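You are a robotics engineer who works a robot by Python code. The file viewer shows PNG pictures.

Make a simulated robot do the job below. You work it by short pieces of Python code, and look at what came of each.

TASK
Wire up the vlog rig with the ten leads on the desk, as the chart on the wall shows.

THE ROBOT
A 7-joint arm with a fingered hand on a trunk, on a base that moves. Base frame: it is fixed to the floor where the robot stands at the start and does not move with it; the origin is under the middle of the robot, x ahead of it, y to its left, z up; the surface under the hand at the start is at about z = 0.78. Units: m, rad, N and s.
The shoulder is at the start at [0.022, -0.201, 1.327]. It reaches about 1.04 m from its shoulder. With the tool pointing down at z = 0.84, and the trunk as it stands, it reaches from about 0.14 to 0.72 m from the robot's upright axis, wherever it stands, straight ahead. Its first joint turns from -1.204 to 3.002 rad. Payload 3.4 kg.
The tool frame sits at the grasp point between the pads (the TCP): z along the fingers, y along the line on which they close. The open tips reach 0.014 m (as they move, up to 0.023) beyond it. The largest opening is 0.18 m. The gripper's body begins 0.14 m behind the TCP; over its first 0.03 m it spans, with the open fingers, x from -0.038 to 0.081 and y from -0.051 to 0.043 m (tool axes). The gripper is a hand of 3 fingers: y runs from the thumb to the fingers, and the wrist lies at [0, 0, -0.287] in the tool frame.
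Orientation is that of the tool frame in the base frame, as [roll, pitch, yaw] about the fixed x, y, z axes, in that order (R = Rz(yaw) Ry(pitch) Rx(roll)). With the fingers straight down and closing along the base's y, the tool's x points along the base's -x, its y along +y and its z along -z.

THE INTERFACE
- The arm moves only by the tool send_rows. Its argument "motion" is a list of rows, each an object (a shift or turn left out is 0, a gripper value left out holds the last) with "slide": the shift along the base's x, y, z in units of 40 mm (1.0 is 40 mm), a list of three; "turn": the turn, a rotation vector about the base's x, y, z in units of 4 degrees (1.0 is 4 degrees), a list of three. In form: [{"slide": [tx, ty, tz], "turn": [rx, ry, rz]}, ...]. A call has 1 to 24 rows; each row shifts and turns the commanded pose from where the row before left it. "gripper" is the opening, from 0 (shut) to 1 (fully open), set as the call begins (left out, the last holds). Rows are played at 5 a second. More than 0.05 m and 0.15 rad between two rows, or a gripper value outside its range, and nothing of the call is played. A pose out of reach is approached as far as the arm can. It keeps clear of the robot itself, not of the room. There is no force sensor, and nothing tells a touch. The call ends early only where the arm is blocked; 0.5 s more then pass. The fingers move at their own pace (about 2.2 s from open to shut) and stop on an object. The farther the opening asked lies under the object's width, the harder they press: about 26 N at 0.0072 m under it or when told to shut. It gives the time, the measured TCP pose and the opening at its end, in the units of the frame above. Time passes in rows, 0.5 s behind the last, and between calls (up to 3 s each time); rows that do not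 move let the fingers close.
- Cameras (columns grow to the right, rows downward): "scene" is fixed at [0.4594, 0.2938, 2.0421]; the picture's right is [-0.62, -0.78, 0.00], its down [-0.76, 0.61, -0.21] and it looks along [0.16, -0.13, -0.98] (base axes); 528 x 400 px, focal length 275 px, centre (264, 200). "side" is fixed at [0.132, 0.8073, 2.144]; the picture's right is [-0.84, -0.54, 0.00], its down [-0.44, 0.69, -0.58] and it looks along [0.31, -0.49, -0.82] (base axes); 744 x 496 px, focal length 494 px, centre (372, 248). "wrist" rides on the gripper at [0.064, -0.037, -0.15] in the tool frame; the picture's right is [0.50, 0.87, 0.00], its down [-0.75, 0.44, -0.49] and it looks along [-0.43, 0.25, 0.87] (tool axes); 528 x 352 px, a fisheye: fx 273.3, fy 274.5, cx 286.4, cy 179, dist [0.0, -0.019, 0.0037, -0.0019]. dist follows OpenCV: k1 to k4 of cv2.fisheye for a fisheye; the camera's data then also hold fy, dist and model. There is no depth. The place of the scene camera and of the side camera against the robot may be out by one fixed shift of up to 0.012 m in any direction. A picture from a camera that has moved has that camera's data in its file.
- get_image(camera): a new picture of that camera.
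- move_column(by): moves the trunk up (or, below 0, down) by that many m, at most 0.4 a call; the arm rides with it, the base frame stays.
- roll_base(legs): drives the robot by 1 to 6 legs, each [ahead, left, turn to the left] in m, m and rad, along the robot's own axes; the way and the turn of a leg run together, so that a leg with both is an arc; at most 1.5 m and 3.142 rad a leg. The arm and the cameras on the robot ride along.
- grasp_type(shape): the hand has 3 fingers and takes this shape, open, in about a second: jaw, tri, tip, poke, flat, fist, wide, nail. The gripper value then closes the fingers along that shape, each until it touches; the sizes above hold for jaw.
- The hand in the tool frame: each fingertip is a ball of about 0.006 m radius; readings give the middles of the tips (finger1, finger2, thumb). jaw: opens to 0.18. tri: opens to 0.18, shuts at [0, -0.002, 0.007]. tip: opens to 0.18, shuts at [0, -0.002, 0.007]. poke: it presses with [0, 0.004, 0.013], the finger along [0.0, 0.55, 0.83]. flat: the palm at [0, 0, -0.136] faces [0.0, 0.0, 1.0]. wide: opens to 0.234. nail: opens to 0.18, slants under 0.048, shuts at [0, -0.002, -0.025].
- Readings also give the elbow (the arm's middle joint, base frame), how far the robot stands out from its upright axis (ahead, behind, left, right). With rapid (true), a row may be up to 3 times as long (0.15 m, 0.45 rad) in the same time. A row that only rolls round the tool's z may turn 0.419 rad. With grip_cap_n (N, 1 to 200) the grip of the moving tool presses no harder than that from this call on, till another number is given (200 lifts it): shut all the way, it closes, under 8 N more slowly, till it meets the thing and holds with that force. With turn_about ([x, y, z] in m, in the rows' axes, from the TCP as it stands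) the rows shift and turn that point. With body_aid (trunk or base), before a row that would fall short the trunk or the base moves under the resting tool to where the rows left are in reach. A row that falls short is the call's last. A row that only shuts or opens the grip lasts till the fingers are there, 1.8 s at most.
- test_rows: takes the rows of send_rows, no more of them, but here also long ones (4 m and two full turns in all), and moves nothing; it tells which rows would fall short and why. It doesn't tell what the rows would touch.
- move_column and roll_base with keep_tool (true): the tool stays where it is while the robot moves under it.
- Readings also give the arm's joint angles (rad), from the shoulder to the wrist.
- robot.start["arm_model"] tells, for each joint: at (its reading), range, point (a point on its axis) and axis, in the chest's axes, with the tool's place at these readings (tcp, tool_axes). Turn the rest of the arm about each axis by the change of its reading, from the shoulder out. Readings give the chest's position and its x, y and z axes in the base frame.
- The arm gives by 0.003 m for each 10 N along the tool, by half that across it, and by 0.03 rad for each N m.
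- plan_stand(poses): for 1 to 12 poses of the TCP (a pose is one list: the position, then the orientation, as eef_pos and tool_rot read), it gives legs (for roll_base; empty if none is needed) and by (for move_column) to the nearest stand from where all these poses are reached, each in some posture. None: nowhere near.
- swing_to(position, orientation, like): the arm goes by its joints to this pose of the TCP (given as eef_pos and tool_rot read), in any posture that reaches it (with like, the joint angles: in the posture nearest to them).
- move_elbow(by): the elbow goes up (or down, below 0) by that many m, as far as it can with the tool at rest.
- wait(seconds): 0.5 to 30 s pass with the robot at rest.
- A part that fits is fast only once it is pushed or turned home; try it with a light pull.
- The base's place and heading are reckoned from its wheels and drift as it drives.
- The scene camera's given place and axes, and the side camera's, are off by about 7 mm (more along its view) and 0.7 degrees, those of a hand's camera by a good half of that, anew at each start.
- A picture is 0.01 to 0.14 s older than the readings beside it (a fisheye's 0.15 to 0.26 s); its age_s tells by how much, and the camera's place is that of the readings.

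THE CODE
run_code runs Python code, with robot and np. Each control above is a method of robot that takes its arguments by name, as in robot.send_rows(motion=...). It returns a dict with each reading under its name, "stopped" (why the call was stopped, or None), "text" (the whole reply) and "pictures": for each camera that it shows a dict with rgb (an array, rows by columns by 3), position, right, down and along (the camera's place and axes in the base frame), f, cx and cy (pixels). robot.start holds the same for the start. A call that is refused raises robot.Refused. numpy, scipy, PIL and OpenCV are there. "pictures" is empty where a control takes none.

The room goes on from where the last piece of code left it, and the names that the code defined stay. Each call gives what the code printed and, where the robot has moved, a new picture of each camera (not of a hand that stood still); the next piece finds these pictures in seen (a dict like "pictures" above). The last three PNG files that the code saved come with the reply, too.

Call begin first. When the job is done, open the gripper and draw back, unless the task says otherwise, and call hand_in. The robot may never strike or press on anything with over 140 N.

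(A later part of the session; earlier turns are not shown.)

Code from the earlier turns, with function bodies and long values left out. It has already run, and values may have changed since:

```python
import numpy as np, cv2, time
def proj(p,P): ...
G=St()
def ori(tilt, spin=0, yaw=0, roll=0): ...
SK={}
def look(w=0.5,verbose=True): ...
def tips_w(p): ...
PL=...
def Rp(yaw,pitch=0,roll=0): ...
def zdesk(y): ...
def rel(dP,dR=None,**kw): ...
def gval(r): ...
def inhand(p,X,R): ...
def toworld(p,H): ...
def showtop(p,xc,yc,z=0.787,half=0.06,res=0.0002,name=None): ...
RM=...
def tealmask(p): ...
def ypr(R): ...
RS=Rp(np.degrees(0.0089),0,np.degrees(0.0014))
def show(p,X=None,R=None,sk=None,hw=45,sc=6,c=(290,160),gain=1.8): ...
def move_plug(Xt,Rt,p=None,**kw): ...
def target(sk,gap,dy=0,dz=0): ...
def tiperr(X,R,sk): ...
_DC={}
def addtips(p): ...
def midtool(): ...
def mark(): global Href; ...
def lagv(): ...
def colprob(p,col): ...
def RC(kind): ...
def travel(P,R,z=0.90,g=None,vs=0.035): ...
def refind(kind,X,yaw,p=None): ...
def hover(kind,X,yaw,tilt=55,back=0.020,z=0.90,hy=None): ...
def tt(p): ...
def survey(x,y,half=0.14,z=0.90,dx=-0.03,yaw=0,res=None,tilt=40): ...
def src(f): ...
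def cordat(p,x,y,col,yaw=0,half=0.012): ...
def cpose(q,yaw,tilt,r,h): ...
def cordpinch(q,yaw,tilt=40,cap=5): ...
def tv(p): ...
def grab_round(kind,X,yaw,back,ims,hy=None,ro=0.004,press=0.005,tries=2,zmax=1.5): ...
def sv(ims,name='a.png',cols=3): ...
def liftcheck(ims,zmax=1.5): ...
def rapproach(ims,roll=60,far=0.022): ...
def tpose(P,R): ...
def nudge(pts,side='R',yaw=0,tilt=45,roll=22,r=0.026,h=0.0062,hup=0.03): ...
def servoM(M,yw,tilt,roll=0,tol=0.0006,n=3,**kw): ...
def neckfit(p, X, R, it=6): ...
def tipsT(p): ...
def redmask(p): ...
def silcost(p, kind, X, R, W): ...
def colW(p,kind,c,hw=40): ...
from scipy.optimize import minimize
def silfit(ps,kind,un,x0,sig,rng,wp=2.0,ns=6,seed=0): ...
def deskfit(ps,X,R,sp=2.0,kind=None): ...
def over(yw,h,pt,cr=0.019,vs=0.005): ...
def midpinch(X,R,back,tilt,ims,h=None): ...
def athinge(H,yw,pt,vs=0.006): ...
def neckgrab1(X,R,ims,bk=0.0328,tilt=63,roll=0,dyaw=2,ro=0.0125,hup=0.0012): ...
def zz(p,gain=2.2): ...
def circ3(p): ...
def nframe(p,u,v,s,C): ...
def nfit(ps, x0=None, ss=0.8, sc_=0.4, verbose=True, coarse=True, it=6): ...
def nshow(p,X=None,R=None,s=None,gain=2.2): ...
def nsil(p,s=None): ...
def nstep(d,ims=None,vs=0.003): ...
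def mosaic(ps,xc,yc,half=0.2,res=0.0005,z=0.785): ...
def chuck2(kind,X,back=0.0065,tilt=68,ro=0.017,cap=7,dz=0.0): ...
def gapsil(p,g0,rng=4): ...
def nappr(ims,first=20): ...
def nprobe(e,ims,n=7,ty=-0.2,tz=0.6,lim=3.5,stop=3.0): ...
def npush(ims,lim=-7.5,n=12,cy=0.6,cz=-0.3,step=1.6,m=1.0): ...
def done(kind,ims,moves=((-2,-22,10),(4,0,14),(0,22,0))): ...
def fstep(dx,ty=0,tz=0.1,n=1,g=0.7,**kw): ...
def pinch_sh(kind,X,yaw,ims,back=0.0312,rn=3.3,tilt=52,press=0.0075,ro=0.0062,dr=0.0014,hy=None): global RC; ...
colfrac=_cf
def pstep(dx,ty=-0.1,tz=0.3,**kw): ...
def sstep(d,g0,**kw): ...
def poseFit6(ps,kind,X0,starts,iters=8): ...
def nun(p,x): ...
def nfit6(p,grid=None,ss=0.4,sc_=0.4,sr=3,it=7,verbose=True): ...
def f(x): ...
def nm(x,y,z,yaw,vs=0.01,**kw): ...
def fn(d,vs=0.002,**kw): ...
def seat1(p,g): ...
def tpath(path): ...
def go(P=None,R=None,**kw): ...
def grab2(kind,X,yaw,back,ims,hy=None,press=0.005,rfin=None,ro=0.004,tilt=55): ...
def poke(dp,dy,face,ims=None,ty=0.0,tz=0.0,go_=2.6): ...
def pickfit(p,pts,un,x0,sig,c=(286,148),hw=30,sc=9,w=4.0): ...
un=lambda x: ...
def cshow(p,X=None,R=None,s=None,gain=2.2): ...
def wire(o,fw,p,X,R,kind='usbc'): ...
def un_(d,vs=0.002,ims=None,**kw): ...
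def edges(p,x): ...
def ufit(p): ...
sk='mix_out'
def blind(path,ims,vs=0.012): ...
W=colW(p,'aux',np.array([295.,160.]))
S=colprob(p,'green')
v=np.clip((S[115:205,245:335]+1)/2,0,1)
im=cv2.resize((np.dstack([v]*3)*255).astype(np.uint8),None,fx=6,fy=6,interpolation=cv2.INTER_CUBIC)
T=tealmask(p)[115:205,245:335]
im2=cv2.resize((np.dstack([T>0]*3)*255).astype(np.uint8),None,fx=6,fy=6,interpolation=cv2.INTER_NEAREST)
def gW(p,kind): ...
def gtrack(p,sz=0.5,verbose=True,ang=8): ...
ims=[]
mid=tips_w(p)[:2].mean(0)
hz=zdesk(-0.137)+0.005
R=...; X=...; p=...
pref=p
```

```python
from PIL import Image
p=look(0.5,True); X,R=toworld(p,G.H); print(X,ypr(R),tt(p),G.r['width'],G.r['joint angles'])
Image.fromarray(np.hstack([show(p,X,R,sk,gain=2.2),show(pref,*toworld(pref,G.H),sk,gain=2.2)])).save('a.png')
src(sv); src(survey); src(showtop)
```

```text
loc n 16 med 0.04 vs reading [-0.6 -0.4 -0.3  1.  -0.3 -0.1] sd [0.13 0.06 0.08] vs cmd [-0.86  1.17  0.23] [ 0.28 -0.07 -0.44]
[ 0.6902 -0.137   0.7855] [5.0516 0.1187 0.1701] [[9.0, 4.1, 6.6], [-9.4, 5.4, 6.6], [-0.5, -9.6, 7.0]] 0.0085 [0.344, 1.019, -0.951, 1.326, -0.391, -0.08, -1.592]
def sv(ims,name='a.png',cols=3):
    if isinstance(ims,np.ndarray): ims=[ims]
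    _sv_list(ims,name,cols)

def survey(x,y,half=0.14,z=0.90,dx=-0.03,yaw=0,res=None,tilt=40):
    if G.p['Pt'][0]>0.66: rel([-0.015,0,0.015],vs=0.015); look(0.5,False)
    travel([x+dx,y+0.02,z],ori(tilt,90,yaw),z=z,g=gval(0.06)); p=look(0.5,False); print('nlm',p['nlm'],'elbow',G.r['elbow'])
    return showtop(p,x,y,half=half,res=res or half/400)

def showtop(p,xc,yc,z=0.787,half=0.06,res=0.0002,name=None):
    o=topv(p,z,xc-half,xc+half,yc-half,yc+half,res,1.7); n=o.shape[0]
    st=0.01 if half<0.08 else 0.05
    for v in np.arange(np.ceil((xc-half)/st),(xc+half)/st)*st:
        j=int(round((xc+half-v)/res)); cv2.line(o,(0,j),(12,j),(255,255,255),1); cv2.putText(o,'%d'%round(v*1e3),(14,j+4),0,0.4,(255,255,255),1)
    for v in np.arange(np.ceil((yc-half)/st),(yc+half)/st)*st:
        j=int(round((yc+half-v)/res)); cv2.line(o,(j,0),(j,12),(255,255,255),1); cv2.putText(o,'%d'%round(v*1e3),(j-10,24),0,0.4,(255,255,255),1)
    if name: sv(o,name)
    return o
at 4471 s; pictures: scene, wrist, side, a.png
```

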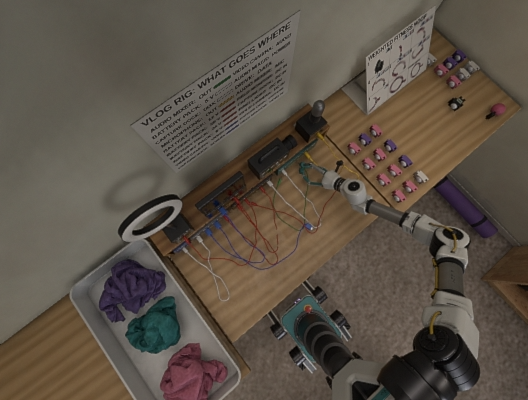

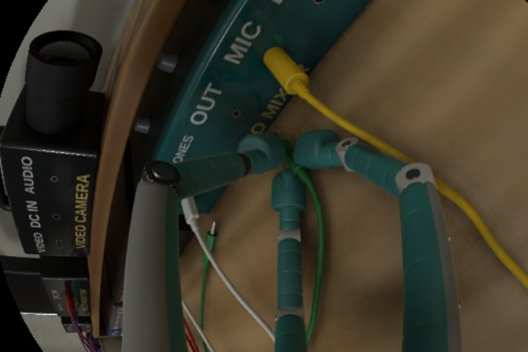

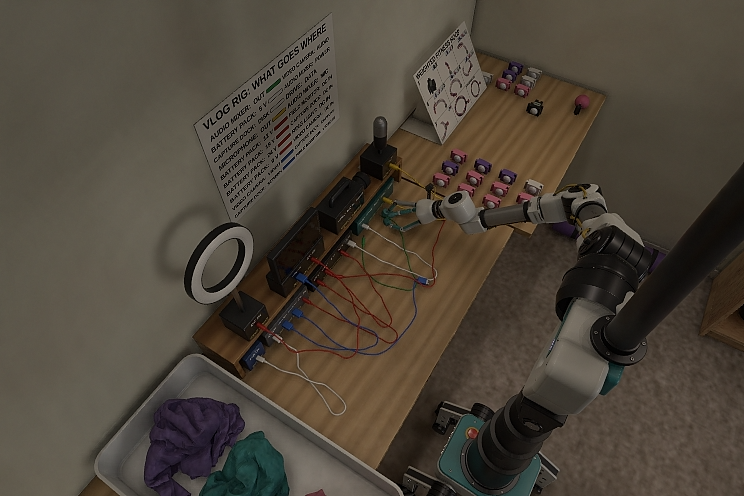

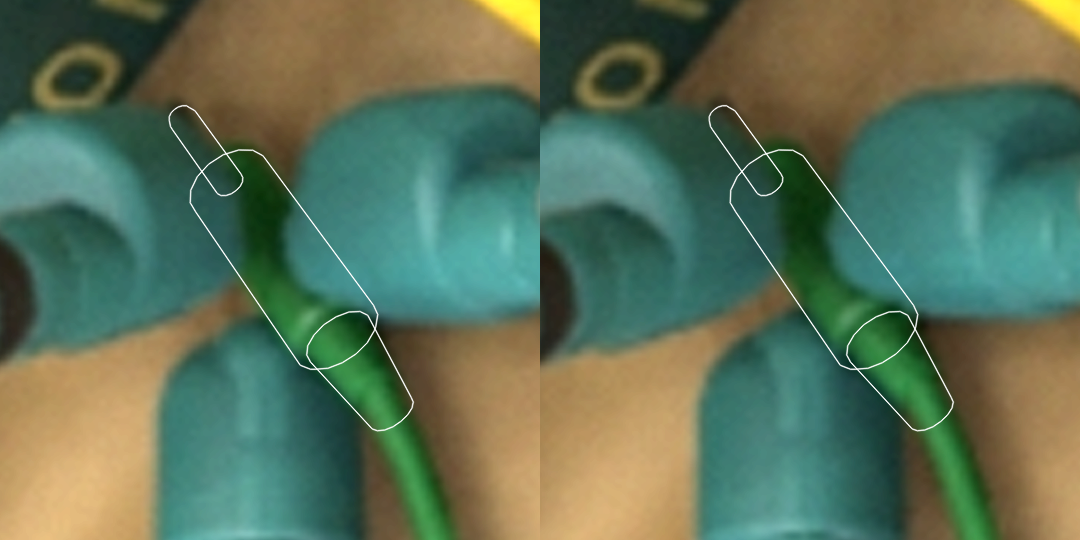

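```python
ims=[]; sk='mix_out'; print(SK[sk])
p=G.p; X,R=toworld(p,G.H); ims.append(show(p,X,R,sk,gain=2.6,hw=32,sc=9,c=(286,148)))
for dz in (0.006,0.012,0.012):
    rel([0,0,dz],vs=0.004); p=look(0.5,False); X,R=toworld(p,G.H); print(np.round(X*1e3,1),np.round(ypr(R),1),tt(p),G.r['width'],np.round(tiperr(X,R,sk),1),colfrac(p,X,R))
    ims.append(show(p,X,R,sk,gain=2.6,hw=32,sc=9,c=(286,148)))
    if colfrac(p,X,R)<0.4: break
sv(ims,cols=2)
```

```text
[ 0.7152 -0.1374  0.8156]
[ 689.9 -137.5  789.4] [5.  0.1 0.1] [[9.2, 5.6, 7.3], [-8.9, 5.2, 6.7], [-0.5, -9.6, 7.0]] 0.0087 [-11.6   1.1 -26.2] 0.9166666666666666
[ 689.6 -137.   803.5] [5.  0.1 0.2] [[9.1, 4.9, 7.5], [-9.1, 5.9, 7.3], [-0.5, -9.6, 7.0]] 0.0084 [-11.9   1.6 -12.1] 0.875
[ 689.3 -137.2  813.9] [5.  0.1 0.2] [[8.9, 5.2, 7.0], [-9.8, 5.4, 7.8], [-0.5, -9.6, 7.0]] 0.0076 [-12.2   1.4  -1.7] 0.7083333333333334
at 4476 s; pictures: scene, wrist, side, a.png
```

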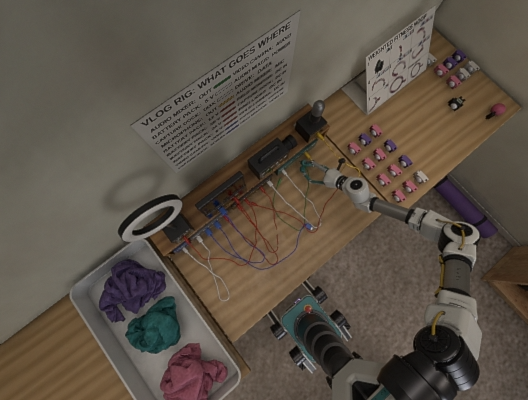

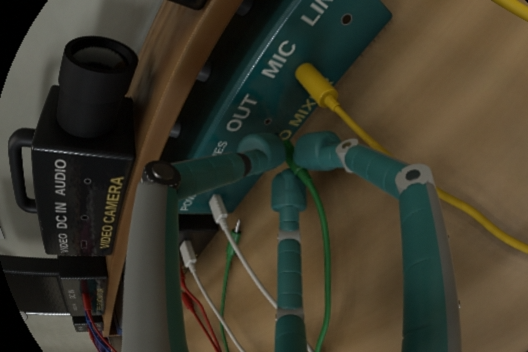

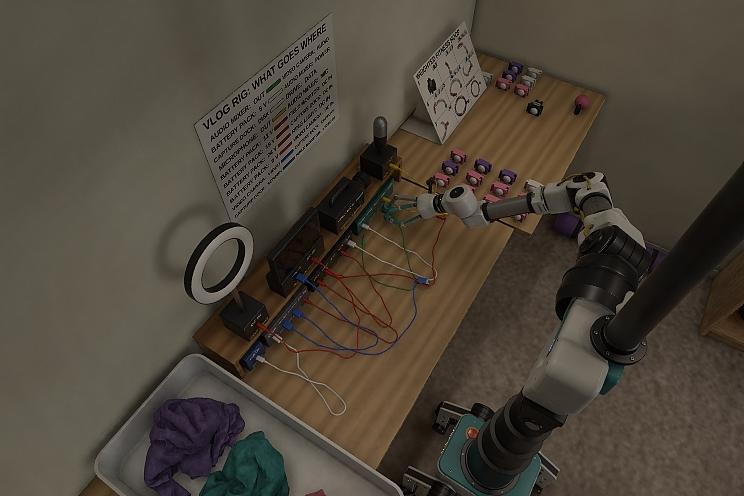

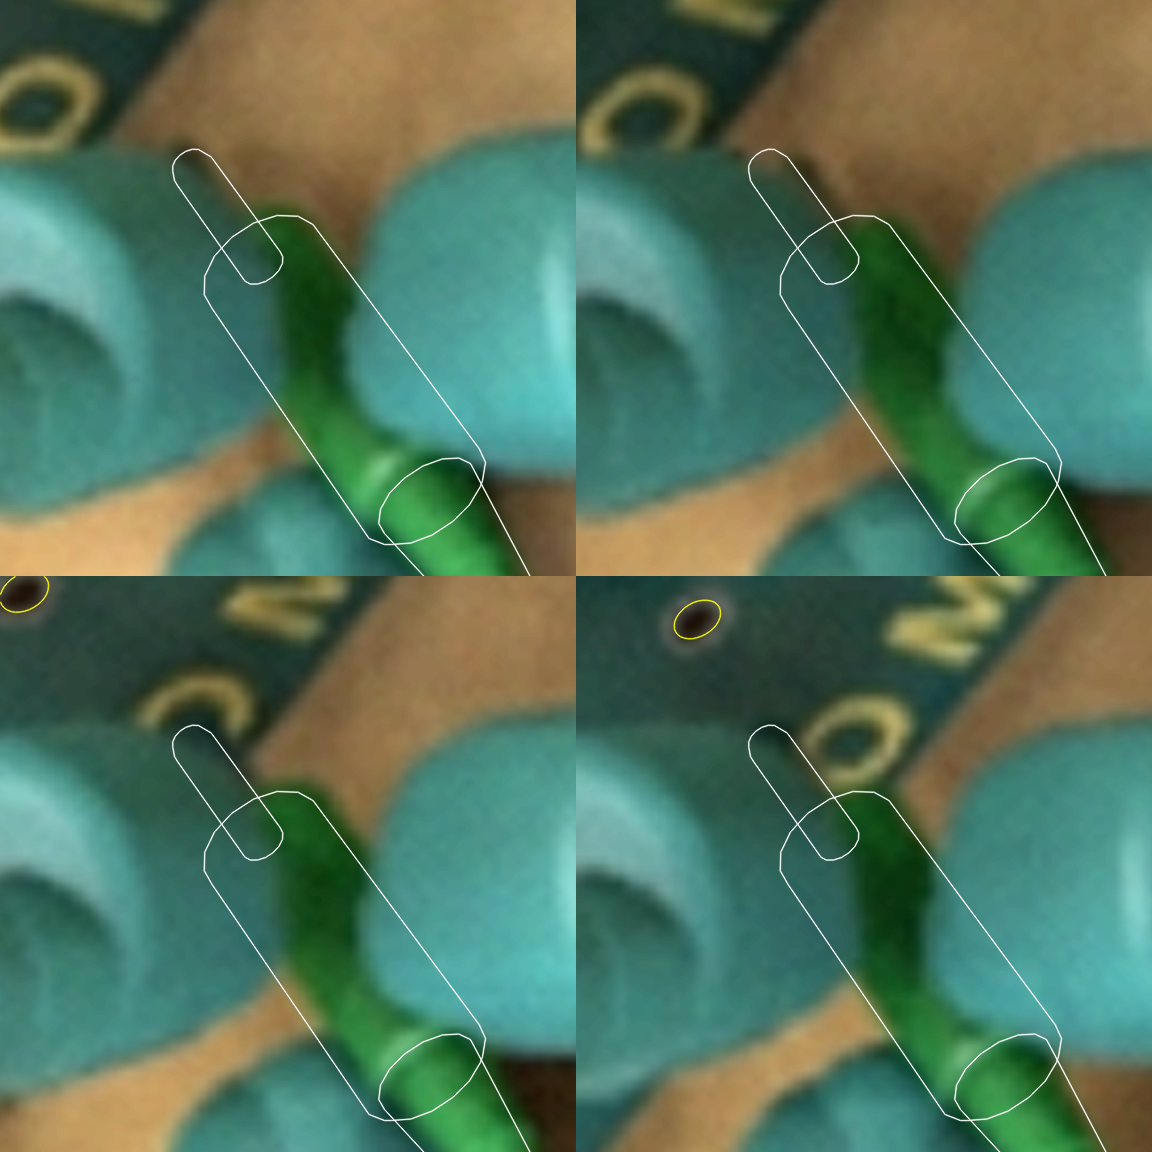

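```python
ims=[]
p=G.p; X,R=toworld(p,G.H); C=X-R[:,0]*0.021+np.array([0,-0.0004,0]); R2=Rp(3.3,0); G.H=inhand(p,C+R2[:,0]*0.021,R2)
def sh2(p,gain=3.0):
    X,R=toworld(p,G.H); return show(p,X,R,sk,gain=gain,hw=32,sc=9,c=(286,148))
ims.append(sh2(p))
move_plug(*target(sk,0.006),vs=0.004,vr=0.03); p=look(0.5,False); X,R=toworld(p,G.H); print(np.round(tiperr(X,R,sk),1),np.round(ypr(R),1),tt(p),G.r['width']); ims.append(sh2(p)); mark()
e=tiperr(X,R,sk); rel(RS@np.array([-3-e[0],-e[1]*0.8,-e[2]*0.8])*1e-3,vs=0.003); p=look(0.5,False); X,R=toworld(p,G.H); print(np.round(tiperr(X,R,sk),1),np.round(ypr(R),1),tt(p),G.r['width']); ims.append(sh2(p))
ims.append(show(p,gain=3.5,hw=32,sc=9,c=(286,148)))
sv(ims,cols=2)
```

```text
[-6.3 -0.3  0.9] [ 0.9  0.2 -0.1] [[8.6, 5.2, 7.3], [-8.9, 5.1, 7.0], [-0.5, -9.6, 7.0]] 0.0077
[-2.8  0.7 -0. ] [ 0.9  0.1 -0.1] [[8.6, 5.2, 7.3], [-8.9, 5.1, 7.0], [-0.5, -9.6, 7.0]] 0.0087
at 4478 s; pictures: scene, wrist, side, a.png
```

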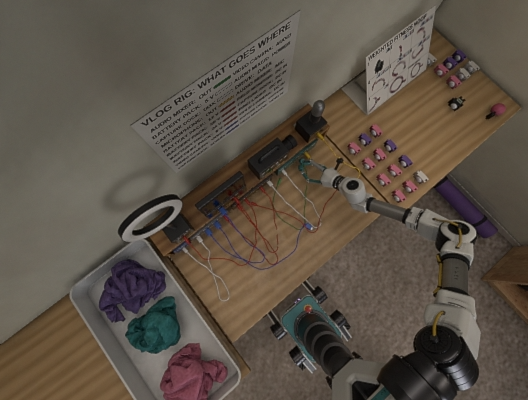

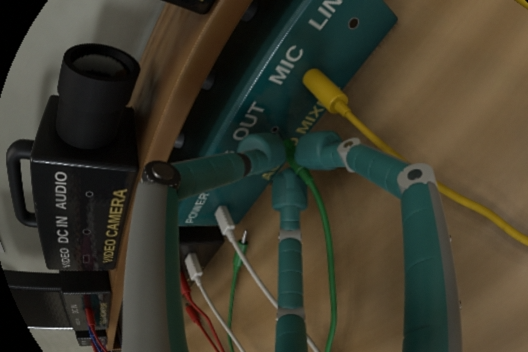

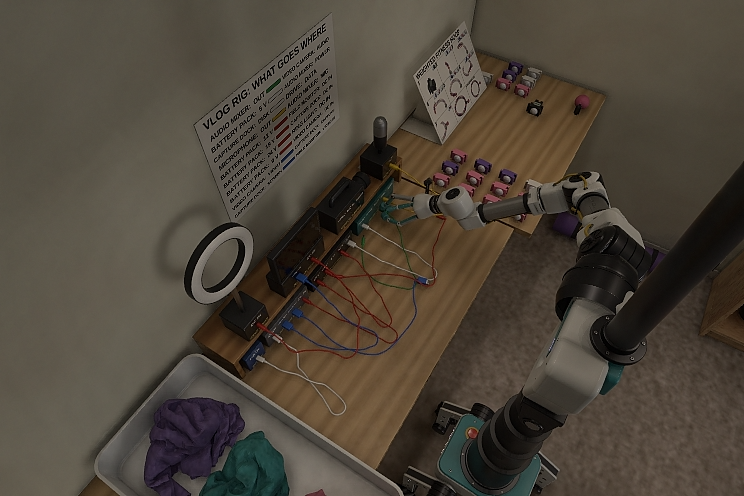

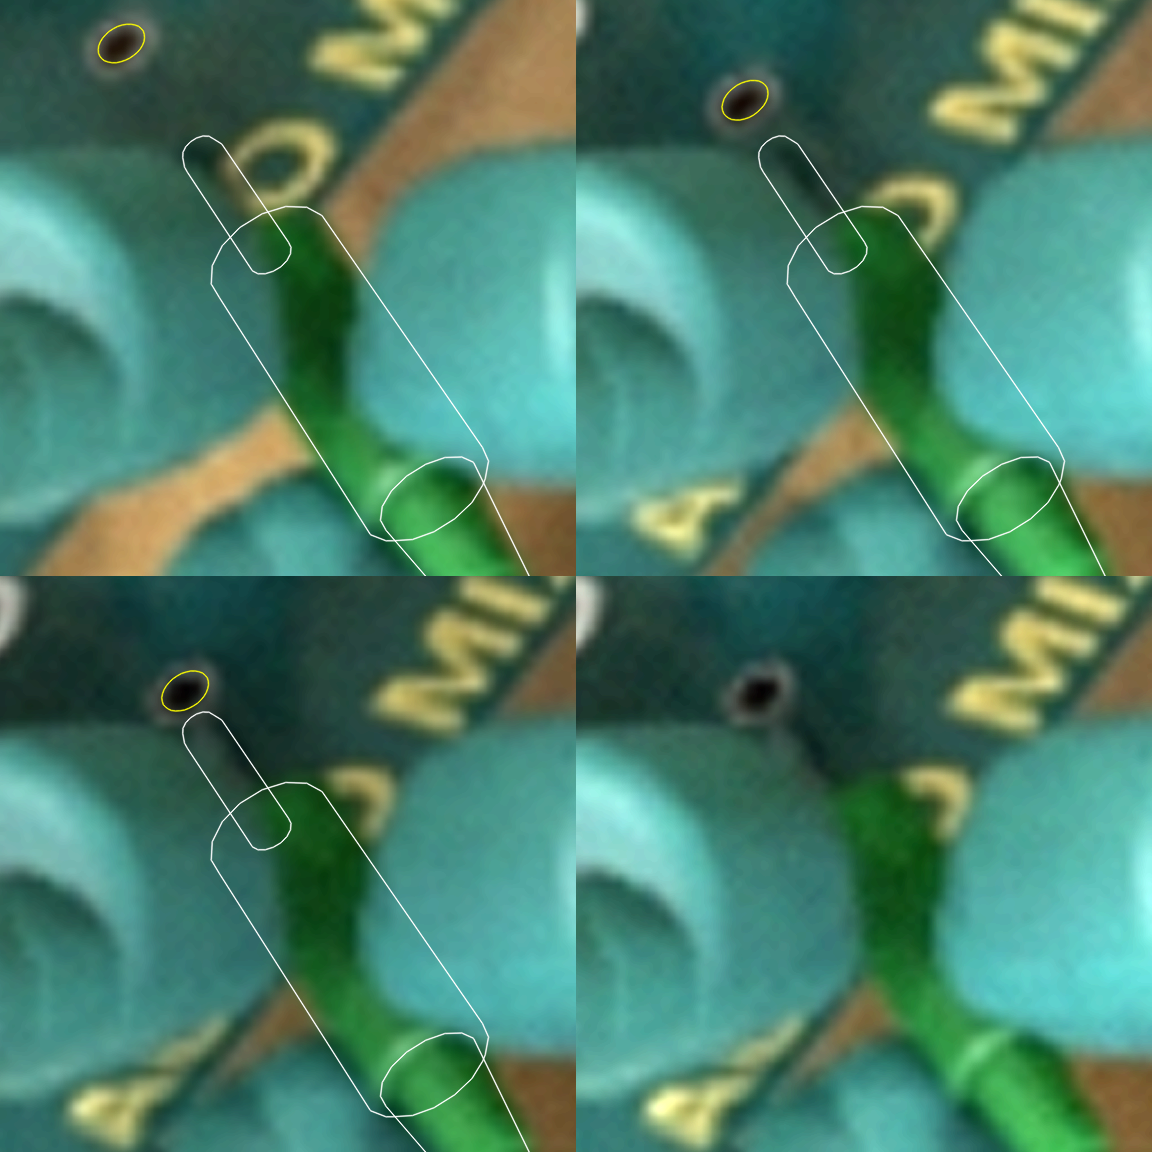

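```python
ims=[]
def gstep(dx,ty=0.0,tz=0.0,g=0.6):
    p=G.p; X,R=toworld(p,G.H); e=tiperr(X,R,sk)
    rel(RS@np.array([dx,np.clip(ty-e[1],-1.2,1.2)*g,np.clip(tz-e[2],-1.2,1.2)*g])*1e-3,vs=0.002); p=look(0.5,False); X,R=toworld(p,G.H)
    print(np.round(tiperr(X,R,sk),1),np.round(lagv(),1),tt(p),G.r['width']); return p
for dx in (1.5,1.2,1.0):
    p=gstep(dx,ty=0.1); ims.append(sh2(p,3.3))
ims.append(show(p,gain=3.5,hw=32,sc=9,c=(286,148)))
sv(ims,cols=2)
```

```text
[-1.  -0.6  1. ] [ 0.5 -0.1  0.9] [[7.5, 6.4, 6.6], [-9.2, 5.2, 6.5], [-0.5, -9.6, 7.0]] 0.0092
[0.3 0.6 1.2] [0.6 0.6 1.6] [[7.5, 6.4, 6.6], [-9.2, 5.2, 6.5], [-0.5, -9.6, 7.0]] 0.0092
[1.8 0.4 0.3] [1.1 0.8 1.4] [[7.5, 6.4, 6.6], [-9.2, 5.2, 6.5], [-0.5, -9.6, 7.0]] 0.0092
at 4482 s; pictures: scene, wrist, side, a.png
```

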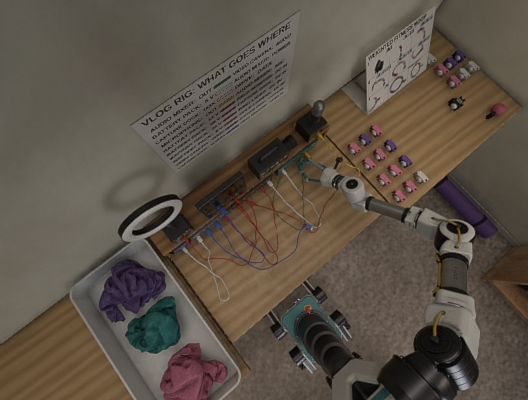

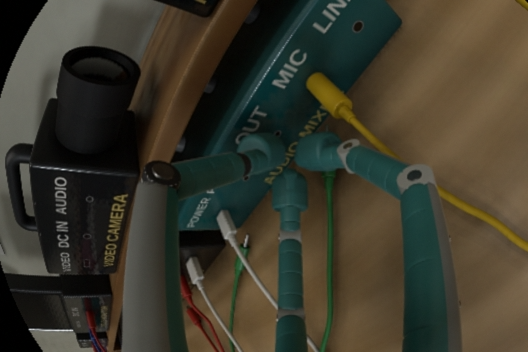

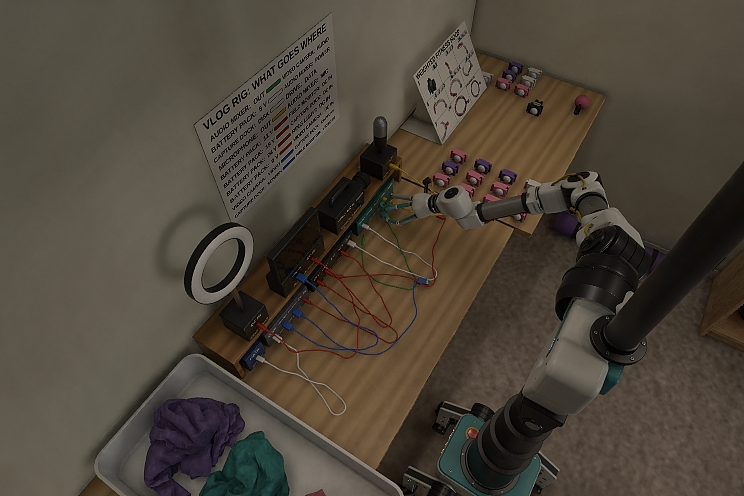

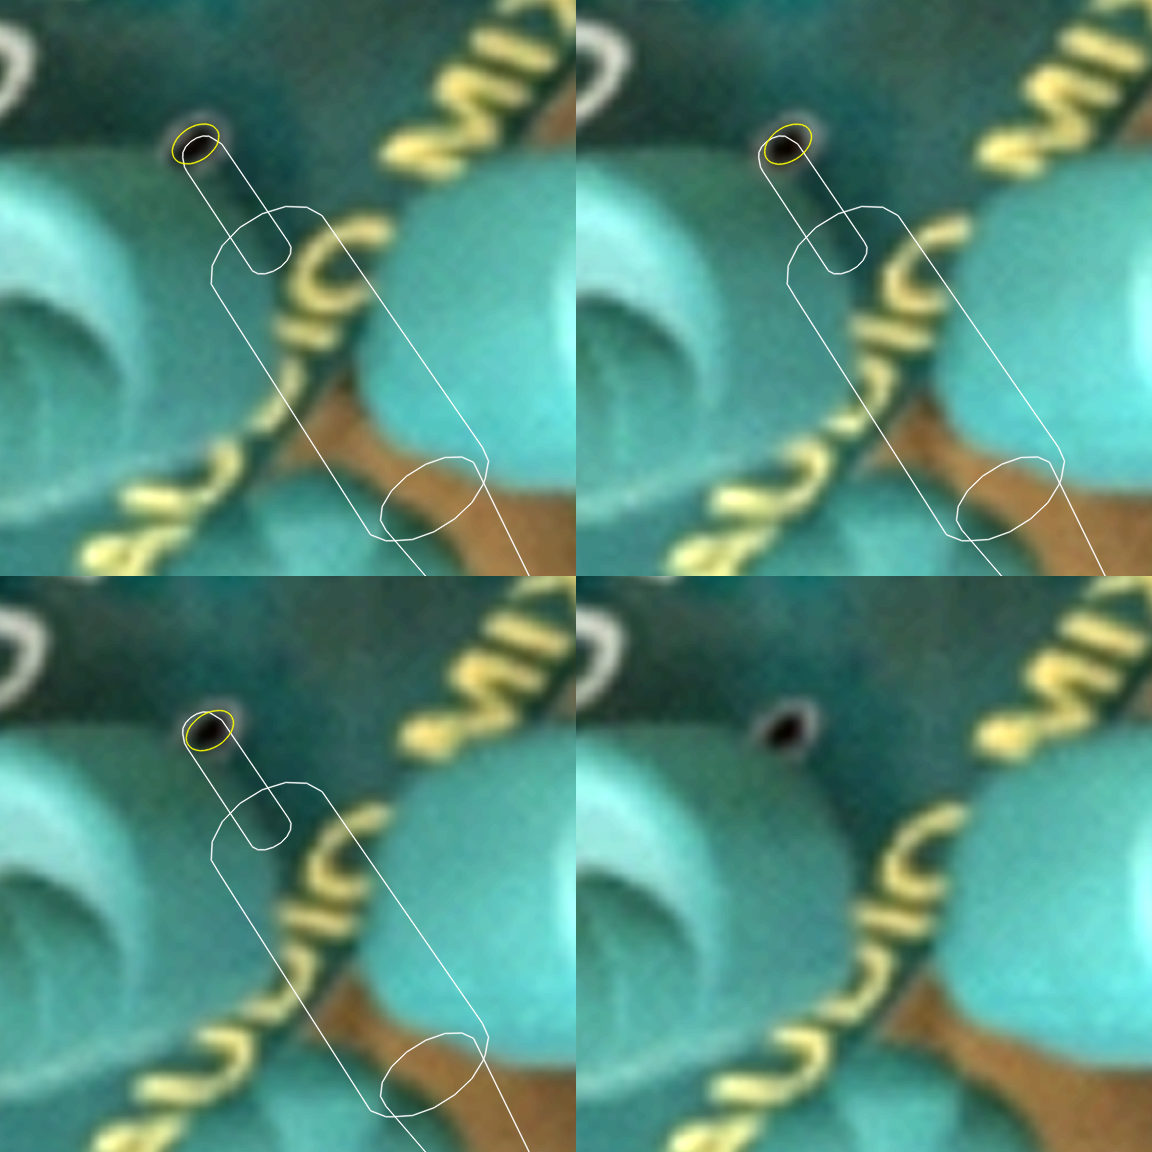

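```python
rel([-0.03,0,0.02],vs=0.015,gripper=gval(0.03),grip_cap_n=200); look(0.5,False)
o=survey(0.60,-0.10,half=0.16,z=0.90); sv(o)
```

```text
nlm 21 elbow [0.102, -0.2728, 1.2449]
at 4486 s; pictures: scene, wrist, side, a.png
```

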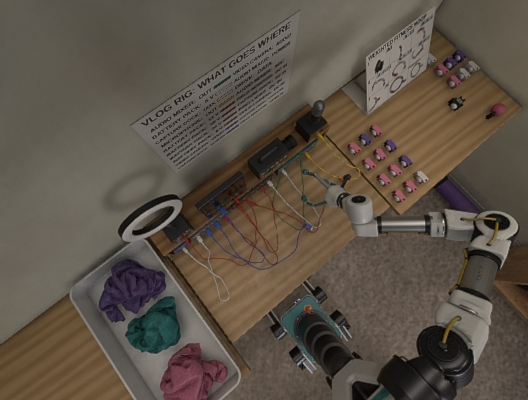

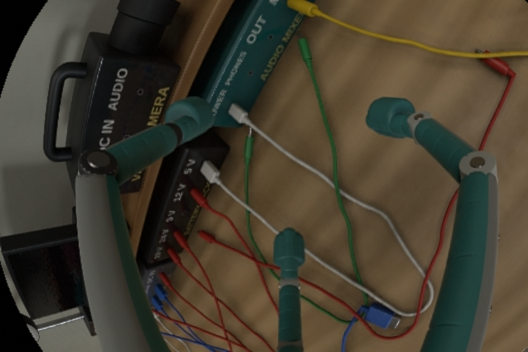

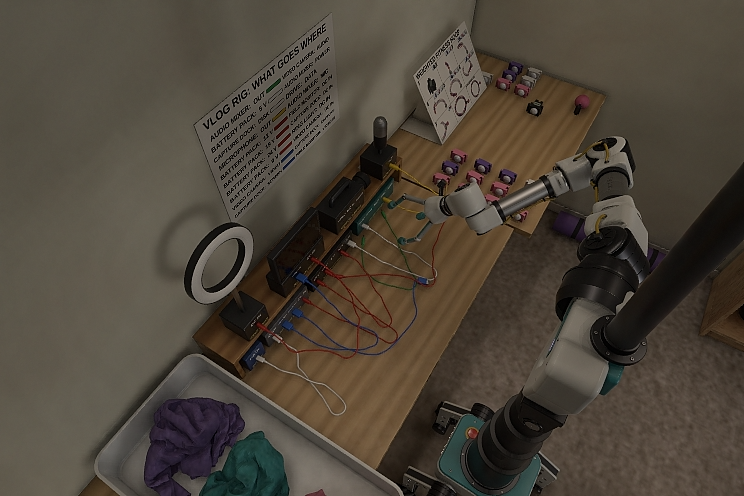

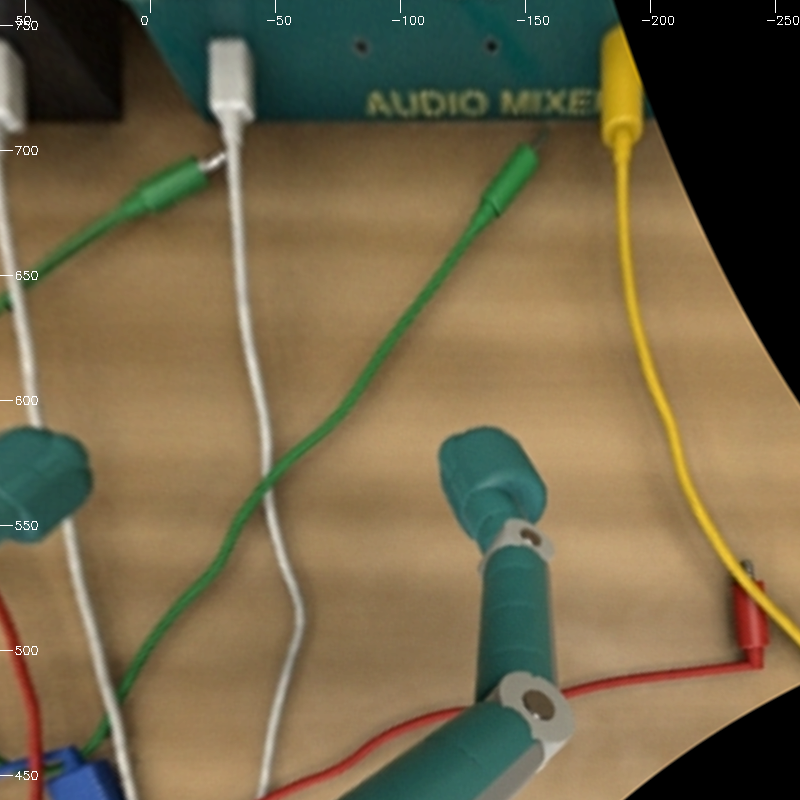

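```python
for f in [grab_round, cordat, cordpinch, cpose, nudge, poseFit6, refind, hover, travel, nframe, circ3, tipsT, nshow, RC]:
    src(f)
print(RM['aux'],PL['aux'],RM['dc'],PL['dc'],RC('aux'),RC('dc'))
o=survey(0.54,0.04,half=0.2,z=0.93); sv(o)
```

```text
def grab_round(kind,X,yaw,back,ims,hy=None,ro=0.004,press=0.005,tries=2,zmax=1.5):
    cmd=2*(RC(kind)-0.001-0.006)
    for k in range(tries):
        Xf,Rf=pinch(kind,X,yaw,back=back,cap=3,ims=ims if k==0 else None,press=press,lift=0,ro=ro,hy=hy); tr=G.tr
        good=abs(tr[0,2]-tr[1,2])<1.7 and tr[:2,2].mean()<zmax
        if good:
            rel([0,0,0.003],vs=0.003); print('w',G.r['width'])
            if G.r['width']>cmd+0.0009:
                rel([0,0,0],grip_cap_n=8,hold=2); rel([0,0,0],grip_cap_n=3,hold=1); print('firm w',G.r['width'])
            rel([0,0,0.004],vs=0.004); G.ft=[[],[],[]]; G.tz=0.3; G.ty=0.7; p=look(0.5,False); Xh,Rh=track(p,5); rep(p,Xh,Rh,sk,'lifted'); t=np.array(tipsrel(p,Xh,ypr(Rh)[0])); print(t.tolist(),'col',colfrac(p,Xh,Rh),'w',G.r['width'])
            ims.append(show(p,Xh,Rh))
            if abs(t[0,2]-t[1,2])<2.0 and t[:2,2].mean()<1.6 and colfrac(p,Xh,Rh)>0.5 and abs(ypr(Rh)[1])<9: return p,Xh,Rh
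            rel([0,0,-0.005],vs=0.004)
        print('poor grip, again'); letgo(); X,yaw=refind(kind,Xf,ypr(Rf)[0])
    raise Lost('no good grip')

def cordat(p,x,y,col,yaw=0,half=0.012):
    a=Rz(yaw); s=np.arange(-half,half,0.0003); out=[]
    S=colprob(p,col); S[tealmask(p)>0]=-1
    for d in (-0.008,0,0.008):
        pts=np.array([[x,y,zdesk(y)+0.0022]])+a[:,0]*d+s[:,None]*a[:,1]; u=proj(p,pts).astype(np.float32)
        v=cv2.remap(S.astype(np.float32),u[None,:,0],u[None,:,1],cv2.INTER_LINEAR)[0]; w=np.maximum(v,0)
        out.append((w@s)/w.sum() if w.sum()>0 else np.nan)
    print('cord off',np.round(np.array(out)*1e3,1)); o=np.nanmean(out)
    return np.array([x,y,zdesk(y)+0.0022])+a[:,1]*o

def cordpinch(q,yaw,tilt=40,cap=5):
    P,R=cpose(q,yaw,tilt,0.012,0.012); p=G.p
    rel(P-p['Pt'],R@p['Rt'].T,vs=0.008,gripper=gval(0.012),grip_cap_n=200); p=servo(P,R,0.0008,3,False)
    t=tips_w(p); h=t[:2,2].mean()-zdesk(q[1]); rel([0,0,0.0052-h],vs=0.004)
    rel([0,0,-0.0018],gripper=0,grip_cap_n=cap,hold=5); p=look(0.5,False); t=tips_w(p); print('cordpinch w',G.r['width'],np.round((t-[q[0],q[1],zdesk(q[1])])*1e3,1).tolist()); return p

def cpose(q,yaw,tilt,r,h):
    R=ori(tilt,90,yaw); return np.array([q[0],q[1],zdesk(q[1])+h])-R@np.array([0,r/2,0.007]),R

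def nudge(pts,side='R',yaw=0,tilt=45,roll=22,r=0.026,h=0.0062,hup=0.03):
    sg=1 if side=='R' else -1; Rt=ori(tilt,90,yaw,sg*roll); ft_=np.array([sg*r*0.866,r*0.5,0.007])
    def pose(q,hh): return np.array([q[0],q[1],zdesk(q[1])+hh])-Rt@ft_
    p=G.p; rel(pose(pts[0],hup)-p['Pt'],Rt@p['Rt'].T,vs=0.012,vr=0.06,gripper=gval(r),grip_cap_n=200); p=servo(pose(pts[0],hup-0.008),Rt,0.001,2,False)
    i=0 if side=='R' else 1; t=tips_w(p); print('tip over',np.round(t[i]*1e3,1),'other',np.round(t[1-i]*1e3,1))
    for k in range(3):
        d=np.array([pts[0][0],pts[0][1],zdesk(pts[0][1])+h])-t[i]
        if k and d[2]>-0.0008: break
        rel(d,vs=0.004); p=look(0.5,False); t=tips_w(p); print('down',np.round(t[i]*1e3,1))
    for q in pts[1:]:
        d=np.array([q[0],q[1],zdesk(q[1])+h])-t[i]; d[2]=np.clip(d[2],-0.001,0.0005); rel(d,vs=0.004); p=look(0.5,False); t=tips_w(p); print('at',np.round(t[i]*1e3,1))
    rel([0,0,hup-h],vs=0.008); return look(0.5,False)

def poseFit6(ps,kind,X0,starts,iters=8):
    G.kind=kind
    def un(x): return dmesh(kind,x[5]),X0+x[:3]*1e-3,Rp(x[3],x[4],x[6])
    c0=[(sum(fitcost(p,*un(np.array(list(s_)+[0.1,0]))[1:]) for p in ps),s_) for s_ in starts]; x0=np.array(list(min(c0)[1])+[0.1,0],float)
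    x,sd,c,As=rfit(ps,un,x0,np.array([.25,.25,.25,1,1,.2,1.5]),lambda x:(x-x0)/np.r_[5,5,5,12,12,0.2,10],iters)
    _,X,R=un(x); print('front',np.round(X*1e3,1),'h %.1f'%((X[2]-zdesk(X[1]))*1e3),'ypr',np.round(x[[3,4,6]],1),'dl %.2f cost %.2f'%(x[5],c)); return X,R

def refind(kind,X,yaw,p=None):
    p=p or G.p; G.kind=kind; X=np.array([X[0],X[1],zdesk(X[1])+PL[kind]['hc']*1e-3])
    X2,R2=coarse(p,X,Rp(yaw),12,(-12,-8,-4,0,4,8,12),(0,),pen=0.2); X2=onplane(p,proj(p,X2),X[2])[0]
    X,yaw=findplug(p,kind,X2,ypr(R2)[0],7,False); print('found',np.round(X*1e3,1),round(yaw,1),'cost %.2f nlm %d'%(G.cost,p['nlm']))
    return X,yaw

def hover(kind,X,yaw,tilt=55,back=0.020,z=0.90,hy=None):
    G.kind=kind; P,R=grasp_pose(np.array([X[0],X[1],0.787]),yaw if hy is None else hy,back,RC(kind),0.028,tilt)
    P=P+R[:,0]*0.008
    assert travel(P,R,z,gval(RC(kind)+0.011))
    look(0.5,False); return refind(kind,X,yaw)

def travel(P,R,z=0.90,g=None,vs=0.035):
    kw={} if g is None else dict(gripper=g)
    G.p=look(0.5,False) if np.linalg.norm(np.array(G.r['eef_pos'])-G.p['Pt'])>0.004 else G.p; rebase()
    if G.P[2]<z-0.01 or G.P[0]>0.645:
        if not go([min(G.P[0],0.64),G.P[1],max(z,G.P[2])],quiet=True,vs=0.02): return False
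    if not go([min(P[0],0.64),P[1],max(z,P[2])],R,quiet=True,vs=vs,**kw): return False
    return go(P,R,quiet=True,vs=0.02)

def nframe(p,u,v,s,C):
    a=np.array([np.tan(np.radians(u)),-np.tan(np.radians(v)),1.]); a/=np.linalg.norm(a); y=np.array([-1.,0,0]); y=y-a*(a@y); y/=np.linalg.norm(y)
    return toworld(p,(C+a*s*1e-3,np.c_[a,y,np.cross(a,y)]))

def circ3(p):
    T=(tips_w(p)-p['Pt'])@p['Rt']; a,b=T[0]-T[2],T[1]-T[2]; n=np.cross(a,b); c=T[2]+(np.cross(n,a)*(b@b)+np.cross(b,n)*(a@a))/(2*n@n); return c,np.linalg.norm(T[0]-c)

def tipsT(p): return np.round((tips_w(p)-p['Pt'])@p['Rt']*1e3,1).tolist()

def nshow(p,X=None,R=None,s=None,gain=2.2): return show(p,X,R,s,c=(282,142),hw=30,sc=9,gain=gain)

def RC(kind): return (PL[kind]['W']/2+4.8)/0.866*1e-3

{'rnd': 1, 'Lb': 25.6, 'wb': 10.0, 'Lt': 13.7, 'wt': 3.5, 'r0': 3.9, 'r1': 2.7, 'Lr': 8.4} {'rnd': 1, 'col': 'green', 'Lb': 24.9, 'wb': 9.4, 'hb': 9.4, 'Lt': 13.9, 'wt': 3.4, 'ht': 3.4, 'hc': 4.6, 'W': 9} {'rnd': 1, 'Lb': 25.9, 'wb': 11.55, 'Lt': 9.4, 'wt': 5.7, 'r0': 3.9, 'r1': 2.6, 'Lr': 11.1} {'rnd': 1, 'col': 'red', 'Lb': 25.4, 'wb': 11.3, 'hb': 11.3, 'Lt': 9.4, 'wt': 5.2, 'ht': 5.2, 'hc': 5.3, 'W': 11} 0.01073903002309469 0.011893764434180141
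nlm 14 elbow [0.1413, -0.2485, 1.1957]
at 4490 s; pictures: scene, wrist, side, a.png
```

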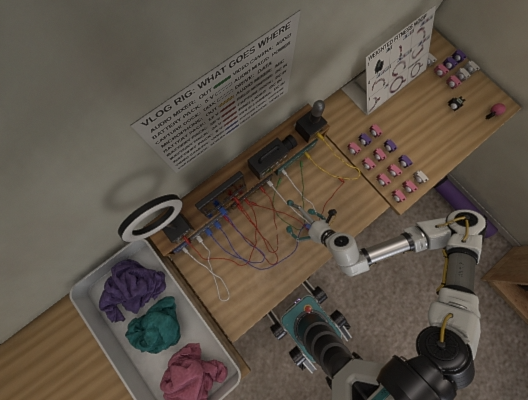

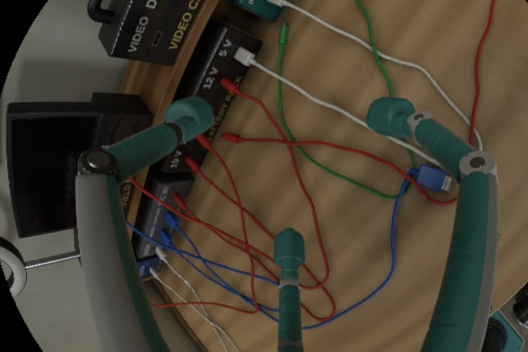

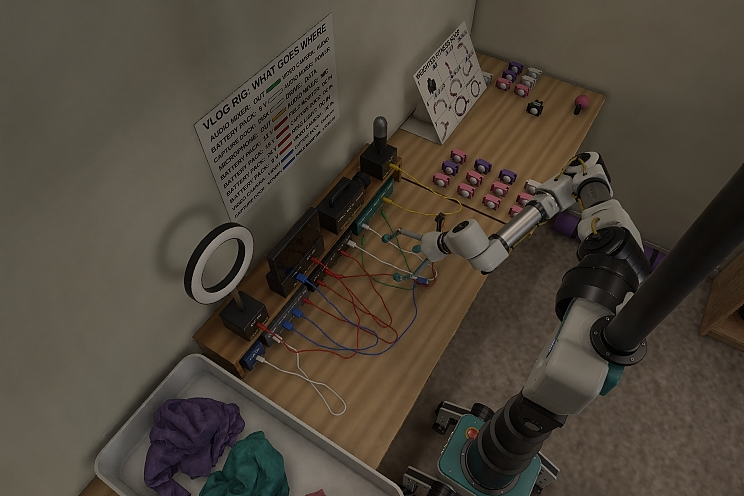

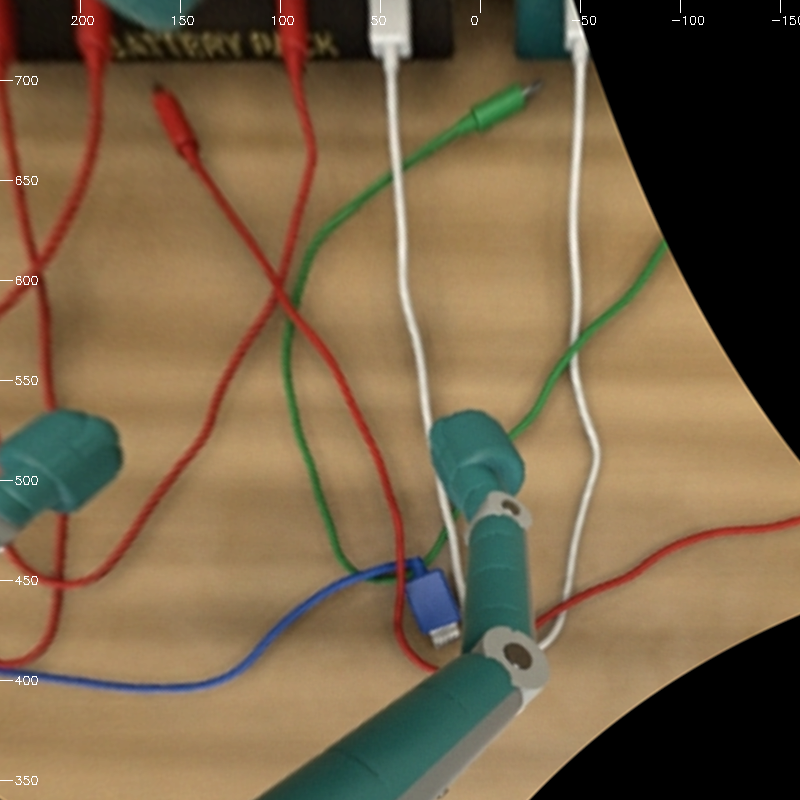

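```python
ims=[]
X,yaw=hover('aux',[0.701,-0.151],-38,tilt=45,back=0.020,hy=-30); p=G.p
ims.append(show(p,X,Rp(yaw),gain=2.2)); print(G.r['joint angles'])
X,yaw=refind('aux',X,yaw)
st,p,X,R=grab2('aux',X,yaw,0.020,ims,hy=yaw+4,press=0.006,tilt=45)
sv(ims,cols=2)
```

```text
found [ 698.4 -151.3  785.6] -37.3 cost 0.10 nlm 12
[0.754, 0.932, -1.353, 1.555, 0.169, -1.011, -1.473]
found [ 698.4 -151.3  785.6] -37.3 cost 0.10 nlm 12
down [[-21.0, -12.3, 3.3], [-22.5, 13.8, 3.8], [-6.3, 2.0, 19.4]]
shut 0.0117 [[-16.8, -9.3, 1.3], [-17.8, 10.1, 1.8], [-8.6, -0.1, 10.2]] [-2.3   0.91  0.  ] 2.2 lag [-0.8  0.3  0.5]
h 11.4 [-36.5   2.4   0. ] [[-16.5, -8.5, 0.2], [-18.4, 10.2, -0.2], [-9.5, 1.2, 8.1]] [[9.4, 3.3, 6.4], [-9.4, 4.2, 6.1], [0.0, -7.6, 6.2]] 0.0113 STEADY col 1.0
at 4506 s; pictures: scene, wrist, side, a.png
```

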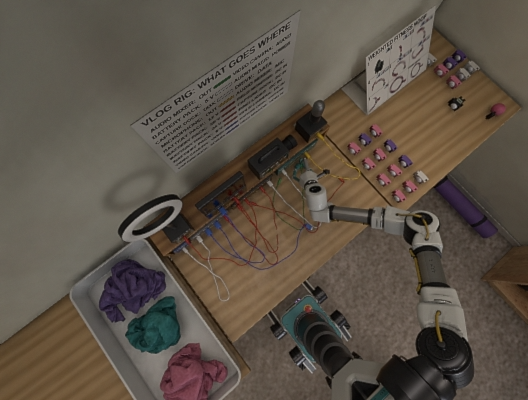

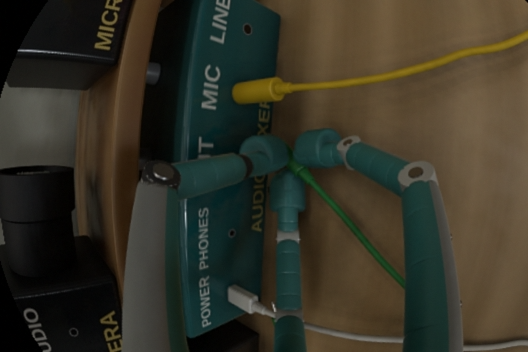

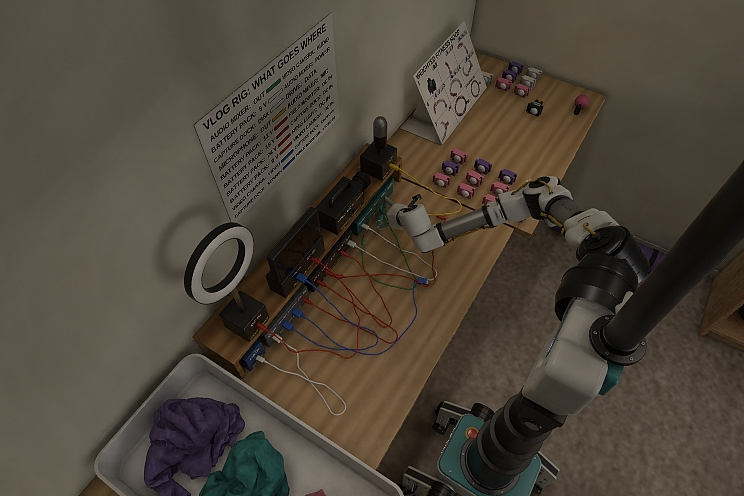

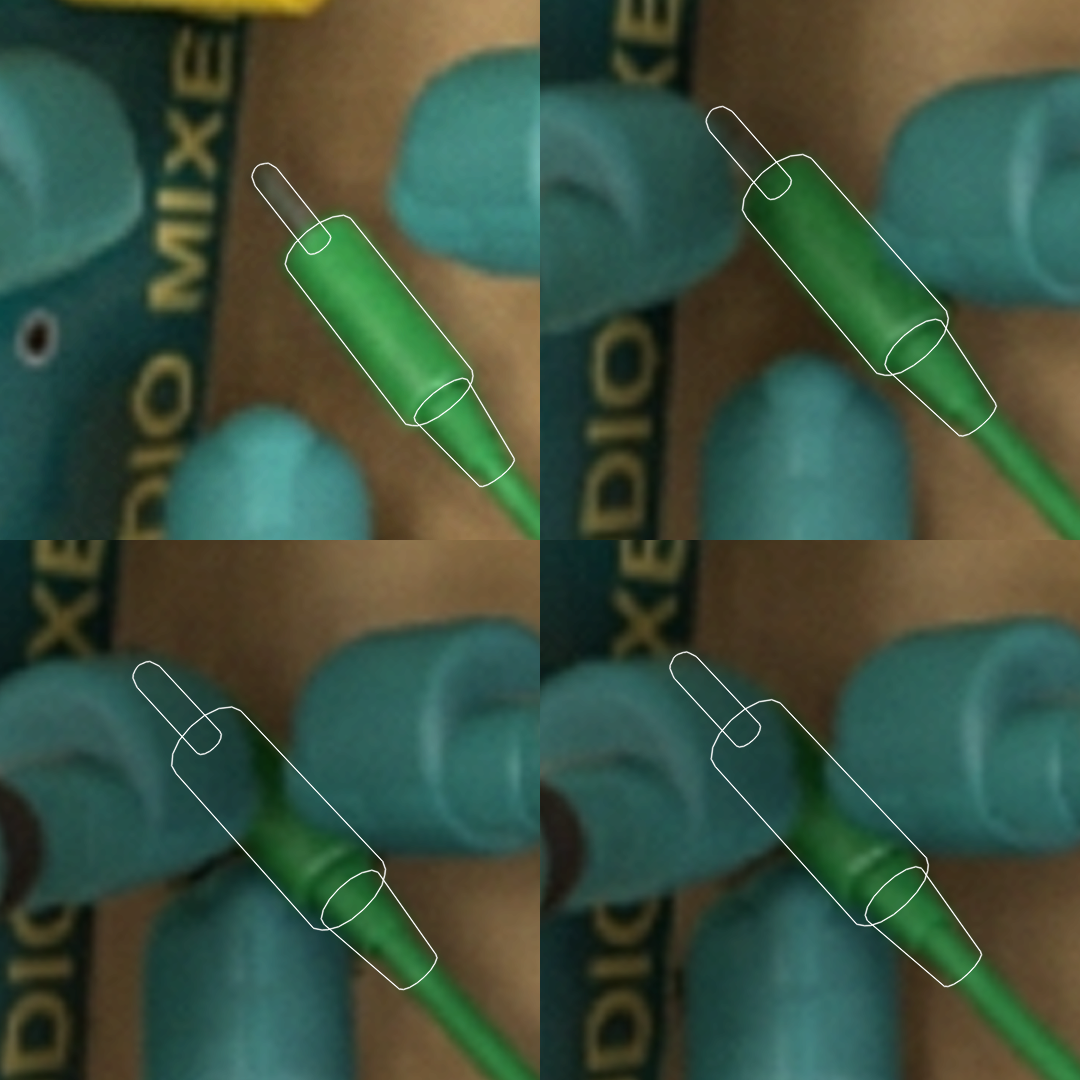

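```python
ims=[]
p=G.p; X,R=toworld(p,G.H); G.H=inhand(p,X+R[:,0]*0.0024,R)
def sh3(p,gain=2.8,out=True):
    X,R=toworld(p,G.H); return show(p,X if out else None,R,sk,gain=gain,hw=32,sc=9,c=(286,152))
def slipset(p):
    X,R=toworld(p,G.H); m=RM[G.kind]; c=proj(p,X+R@np.array([-m['Lb']+0.5,0,m['wb']*0.4])*1e-3).ravel(); G.sc=c; G.sT=cv2.getRectSubPix(p['rgb'].astype(np.float32),(9,9),tuple(map(float,c)))
    a=proj(p,X+R@np.array([-m['Lb']-0.5,0,m['wb']*0.4])*1e-3).ravel()-c; b=proj(p,X+R@np.array([-m['Lb']+0.5,1,m['wb']*0.4])*1e-3).ravel()-c; G.sJ=np.c_[a,b]
def slipget(p):
    im=p['rgb'].astype(np.float32); T=G.sT-G.sT.mean((0,1)); best=(-2,0,0)
    def ncc(s,t):
        c=G.sc+G.sJ@[s,t]; Q=cv2.getRectSubPix(im,(9,9),tuple(map(float,c))); Q=Q-Q.mean((0,1)); return (Q*T).sum()/np.sqrt((Q*Q).sum()*(T*T).sum()+1e-9)
    best=max((ncc(s,t),s,t) for s in np.arange(-2,7,0.15) for t in np.arange(-1.5,1.51,0.15))
    return np.round([best[1],best[2],best[0]],2)
slipset(p); ims.append(sh3(p))
for q in [(0.692,-0.146,0.794,-24),(0.690,-0.141,0.794,-11),(0.689,-0.137,0.795,1)]:
    move_plug(np.array(q[:3]),Rp(q[3],ypr(toworld(G.p,G.H)[1])[1]),vs=0.006,vr=0.05); p=look(0.5,False); X,R=toworld(p,G.H); f=colfrac(p,X,R); ims.append(sh3(p)); print(np.round(X*1e3),tt(p),G.r['width'],'col %.2f'%f,slipget(p))
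    if f<0.4: break
sv(ims,cols=2)
```

```text
[ 691. -146.  793.] [[9.4, 3.3, 6.4], [-9.4, 4.2, 6.1], [0.0, -7.6, 6.2]] 0.0113 col 1.00 [-0.05  0.15  0.97]
[ 690. -141.  794.] [[9.4, 3.3, 6.4], [-9.4, 4.2, 6.1], [0.0, -7.6, 6.2]] 0.0113 col 0.96 [0.1  0.3  0.94]
[ 689. -137.  795.] [[9.4, 3.3, 6.4], [-9.4, 4.2, 6.1], [-0.0, -7.6, 6.2]] 0.0113 col 0.96 [0.1  1.05 0.87]
at 4512 s; pictures: scene, wrist, side, a.png
```

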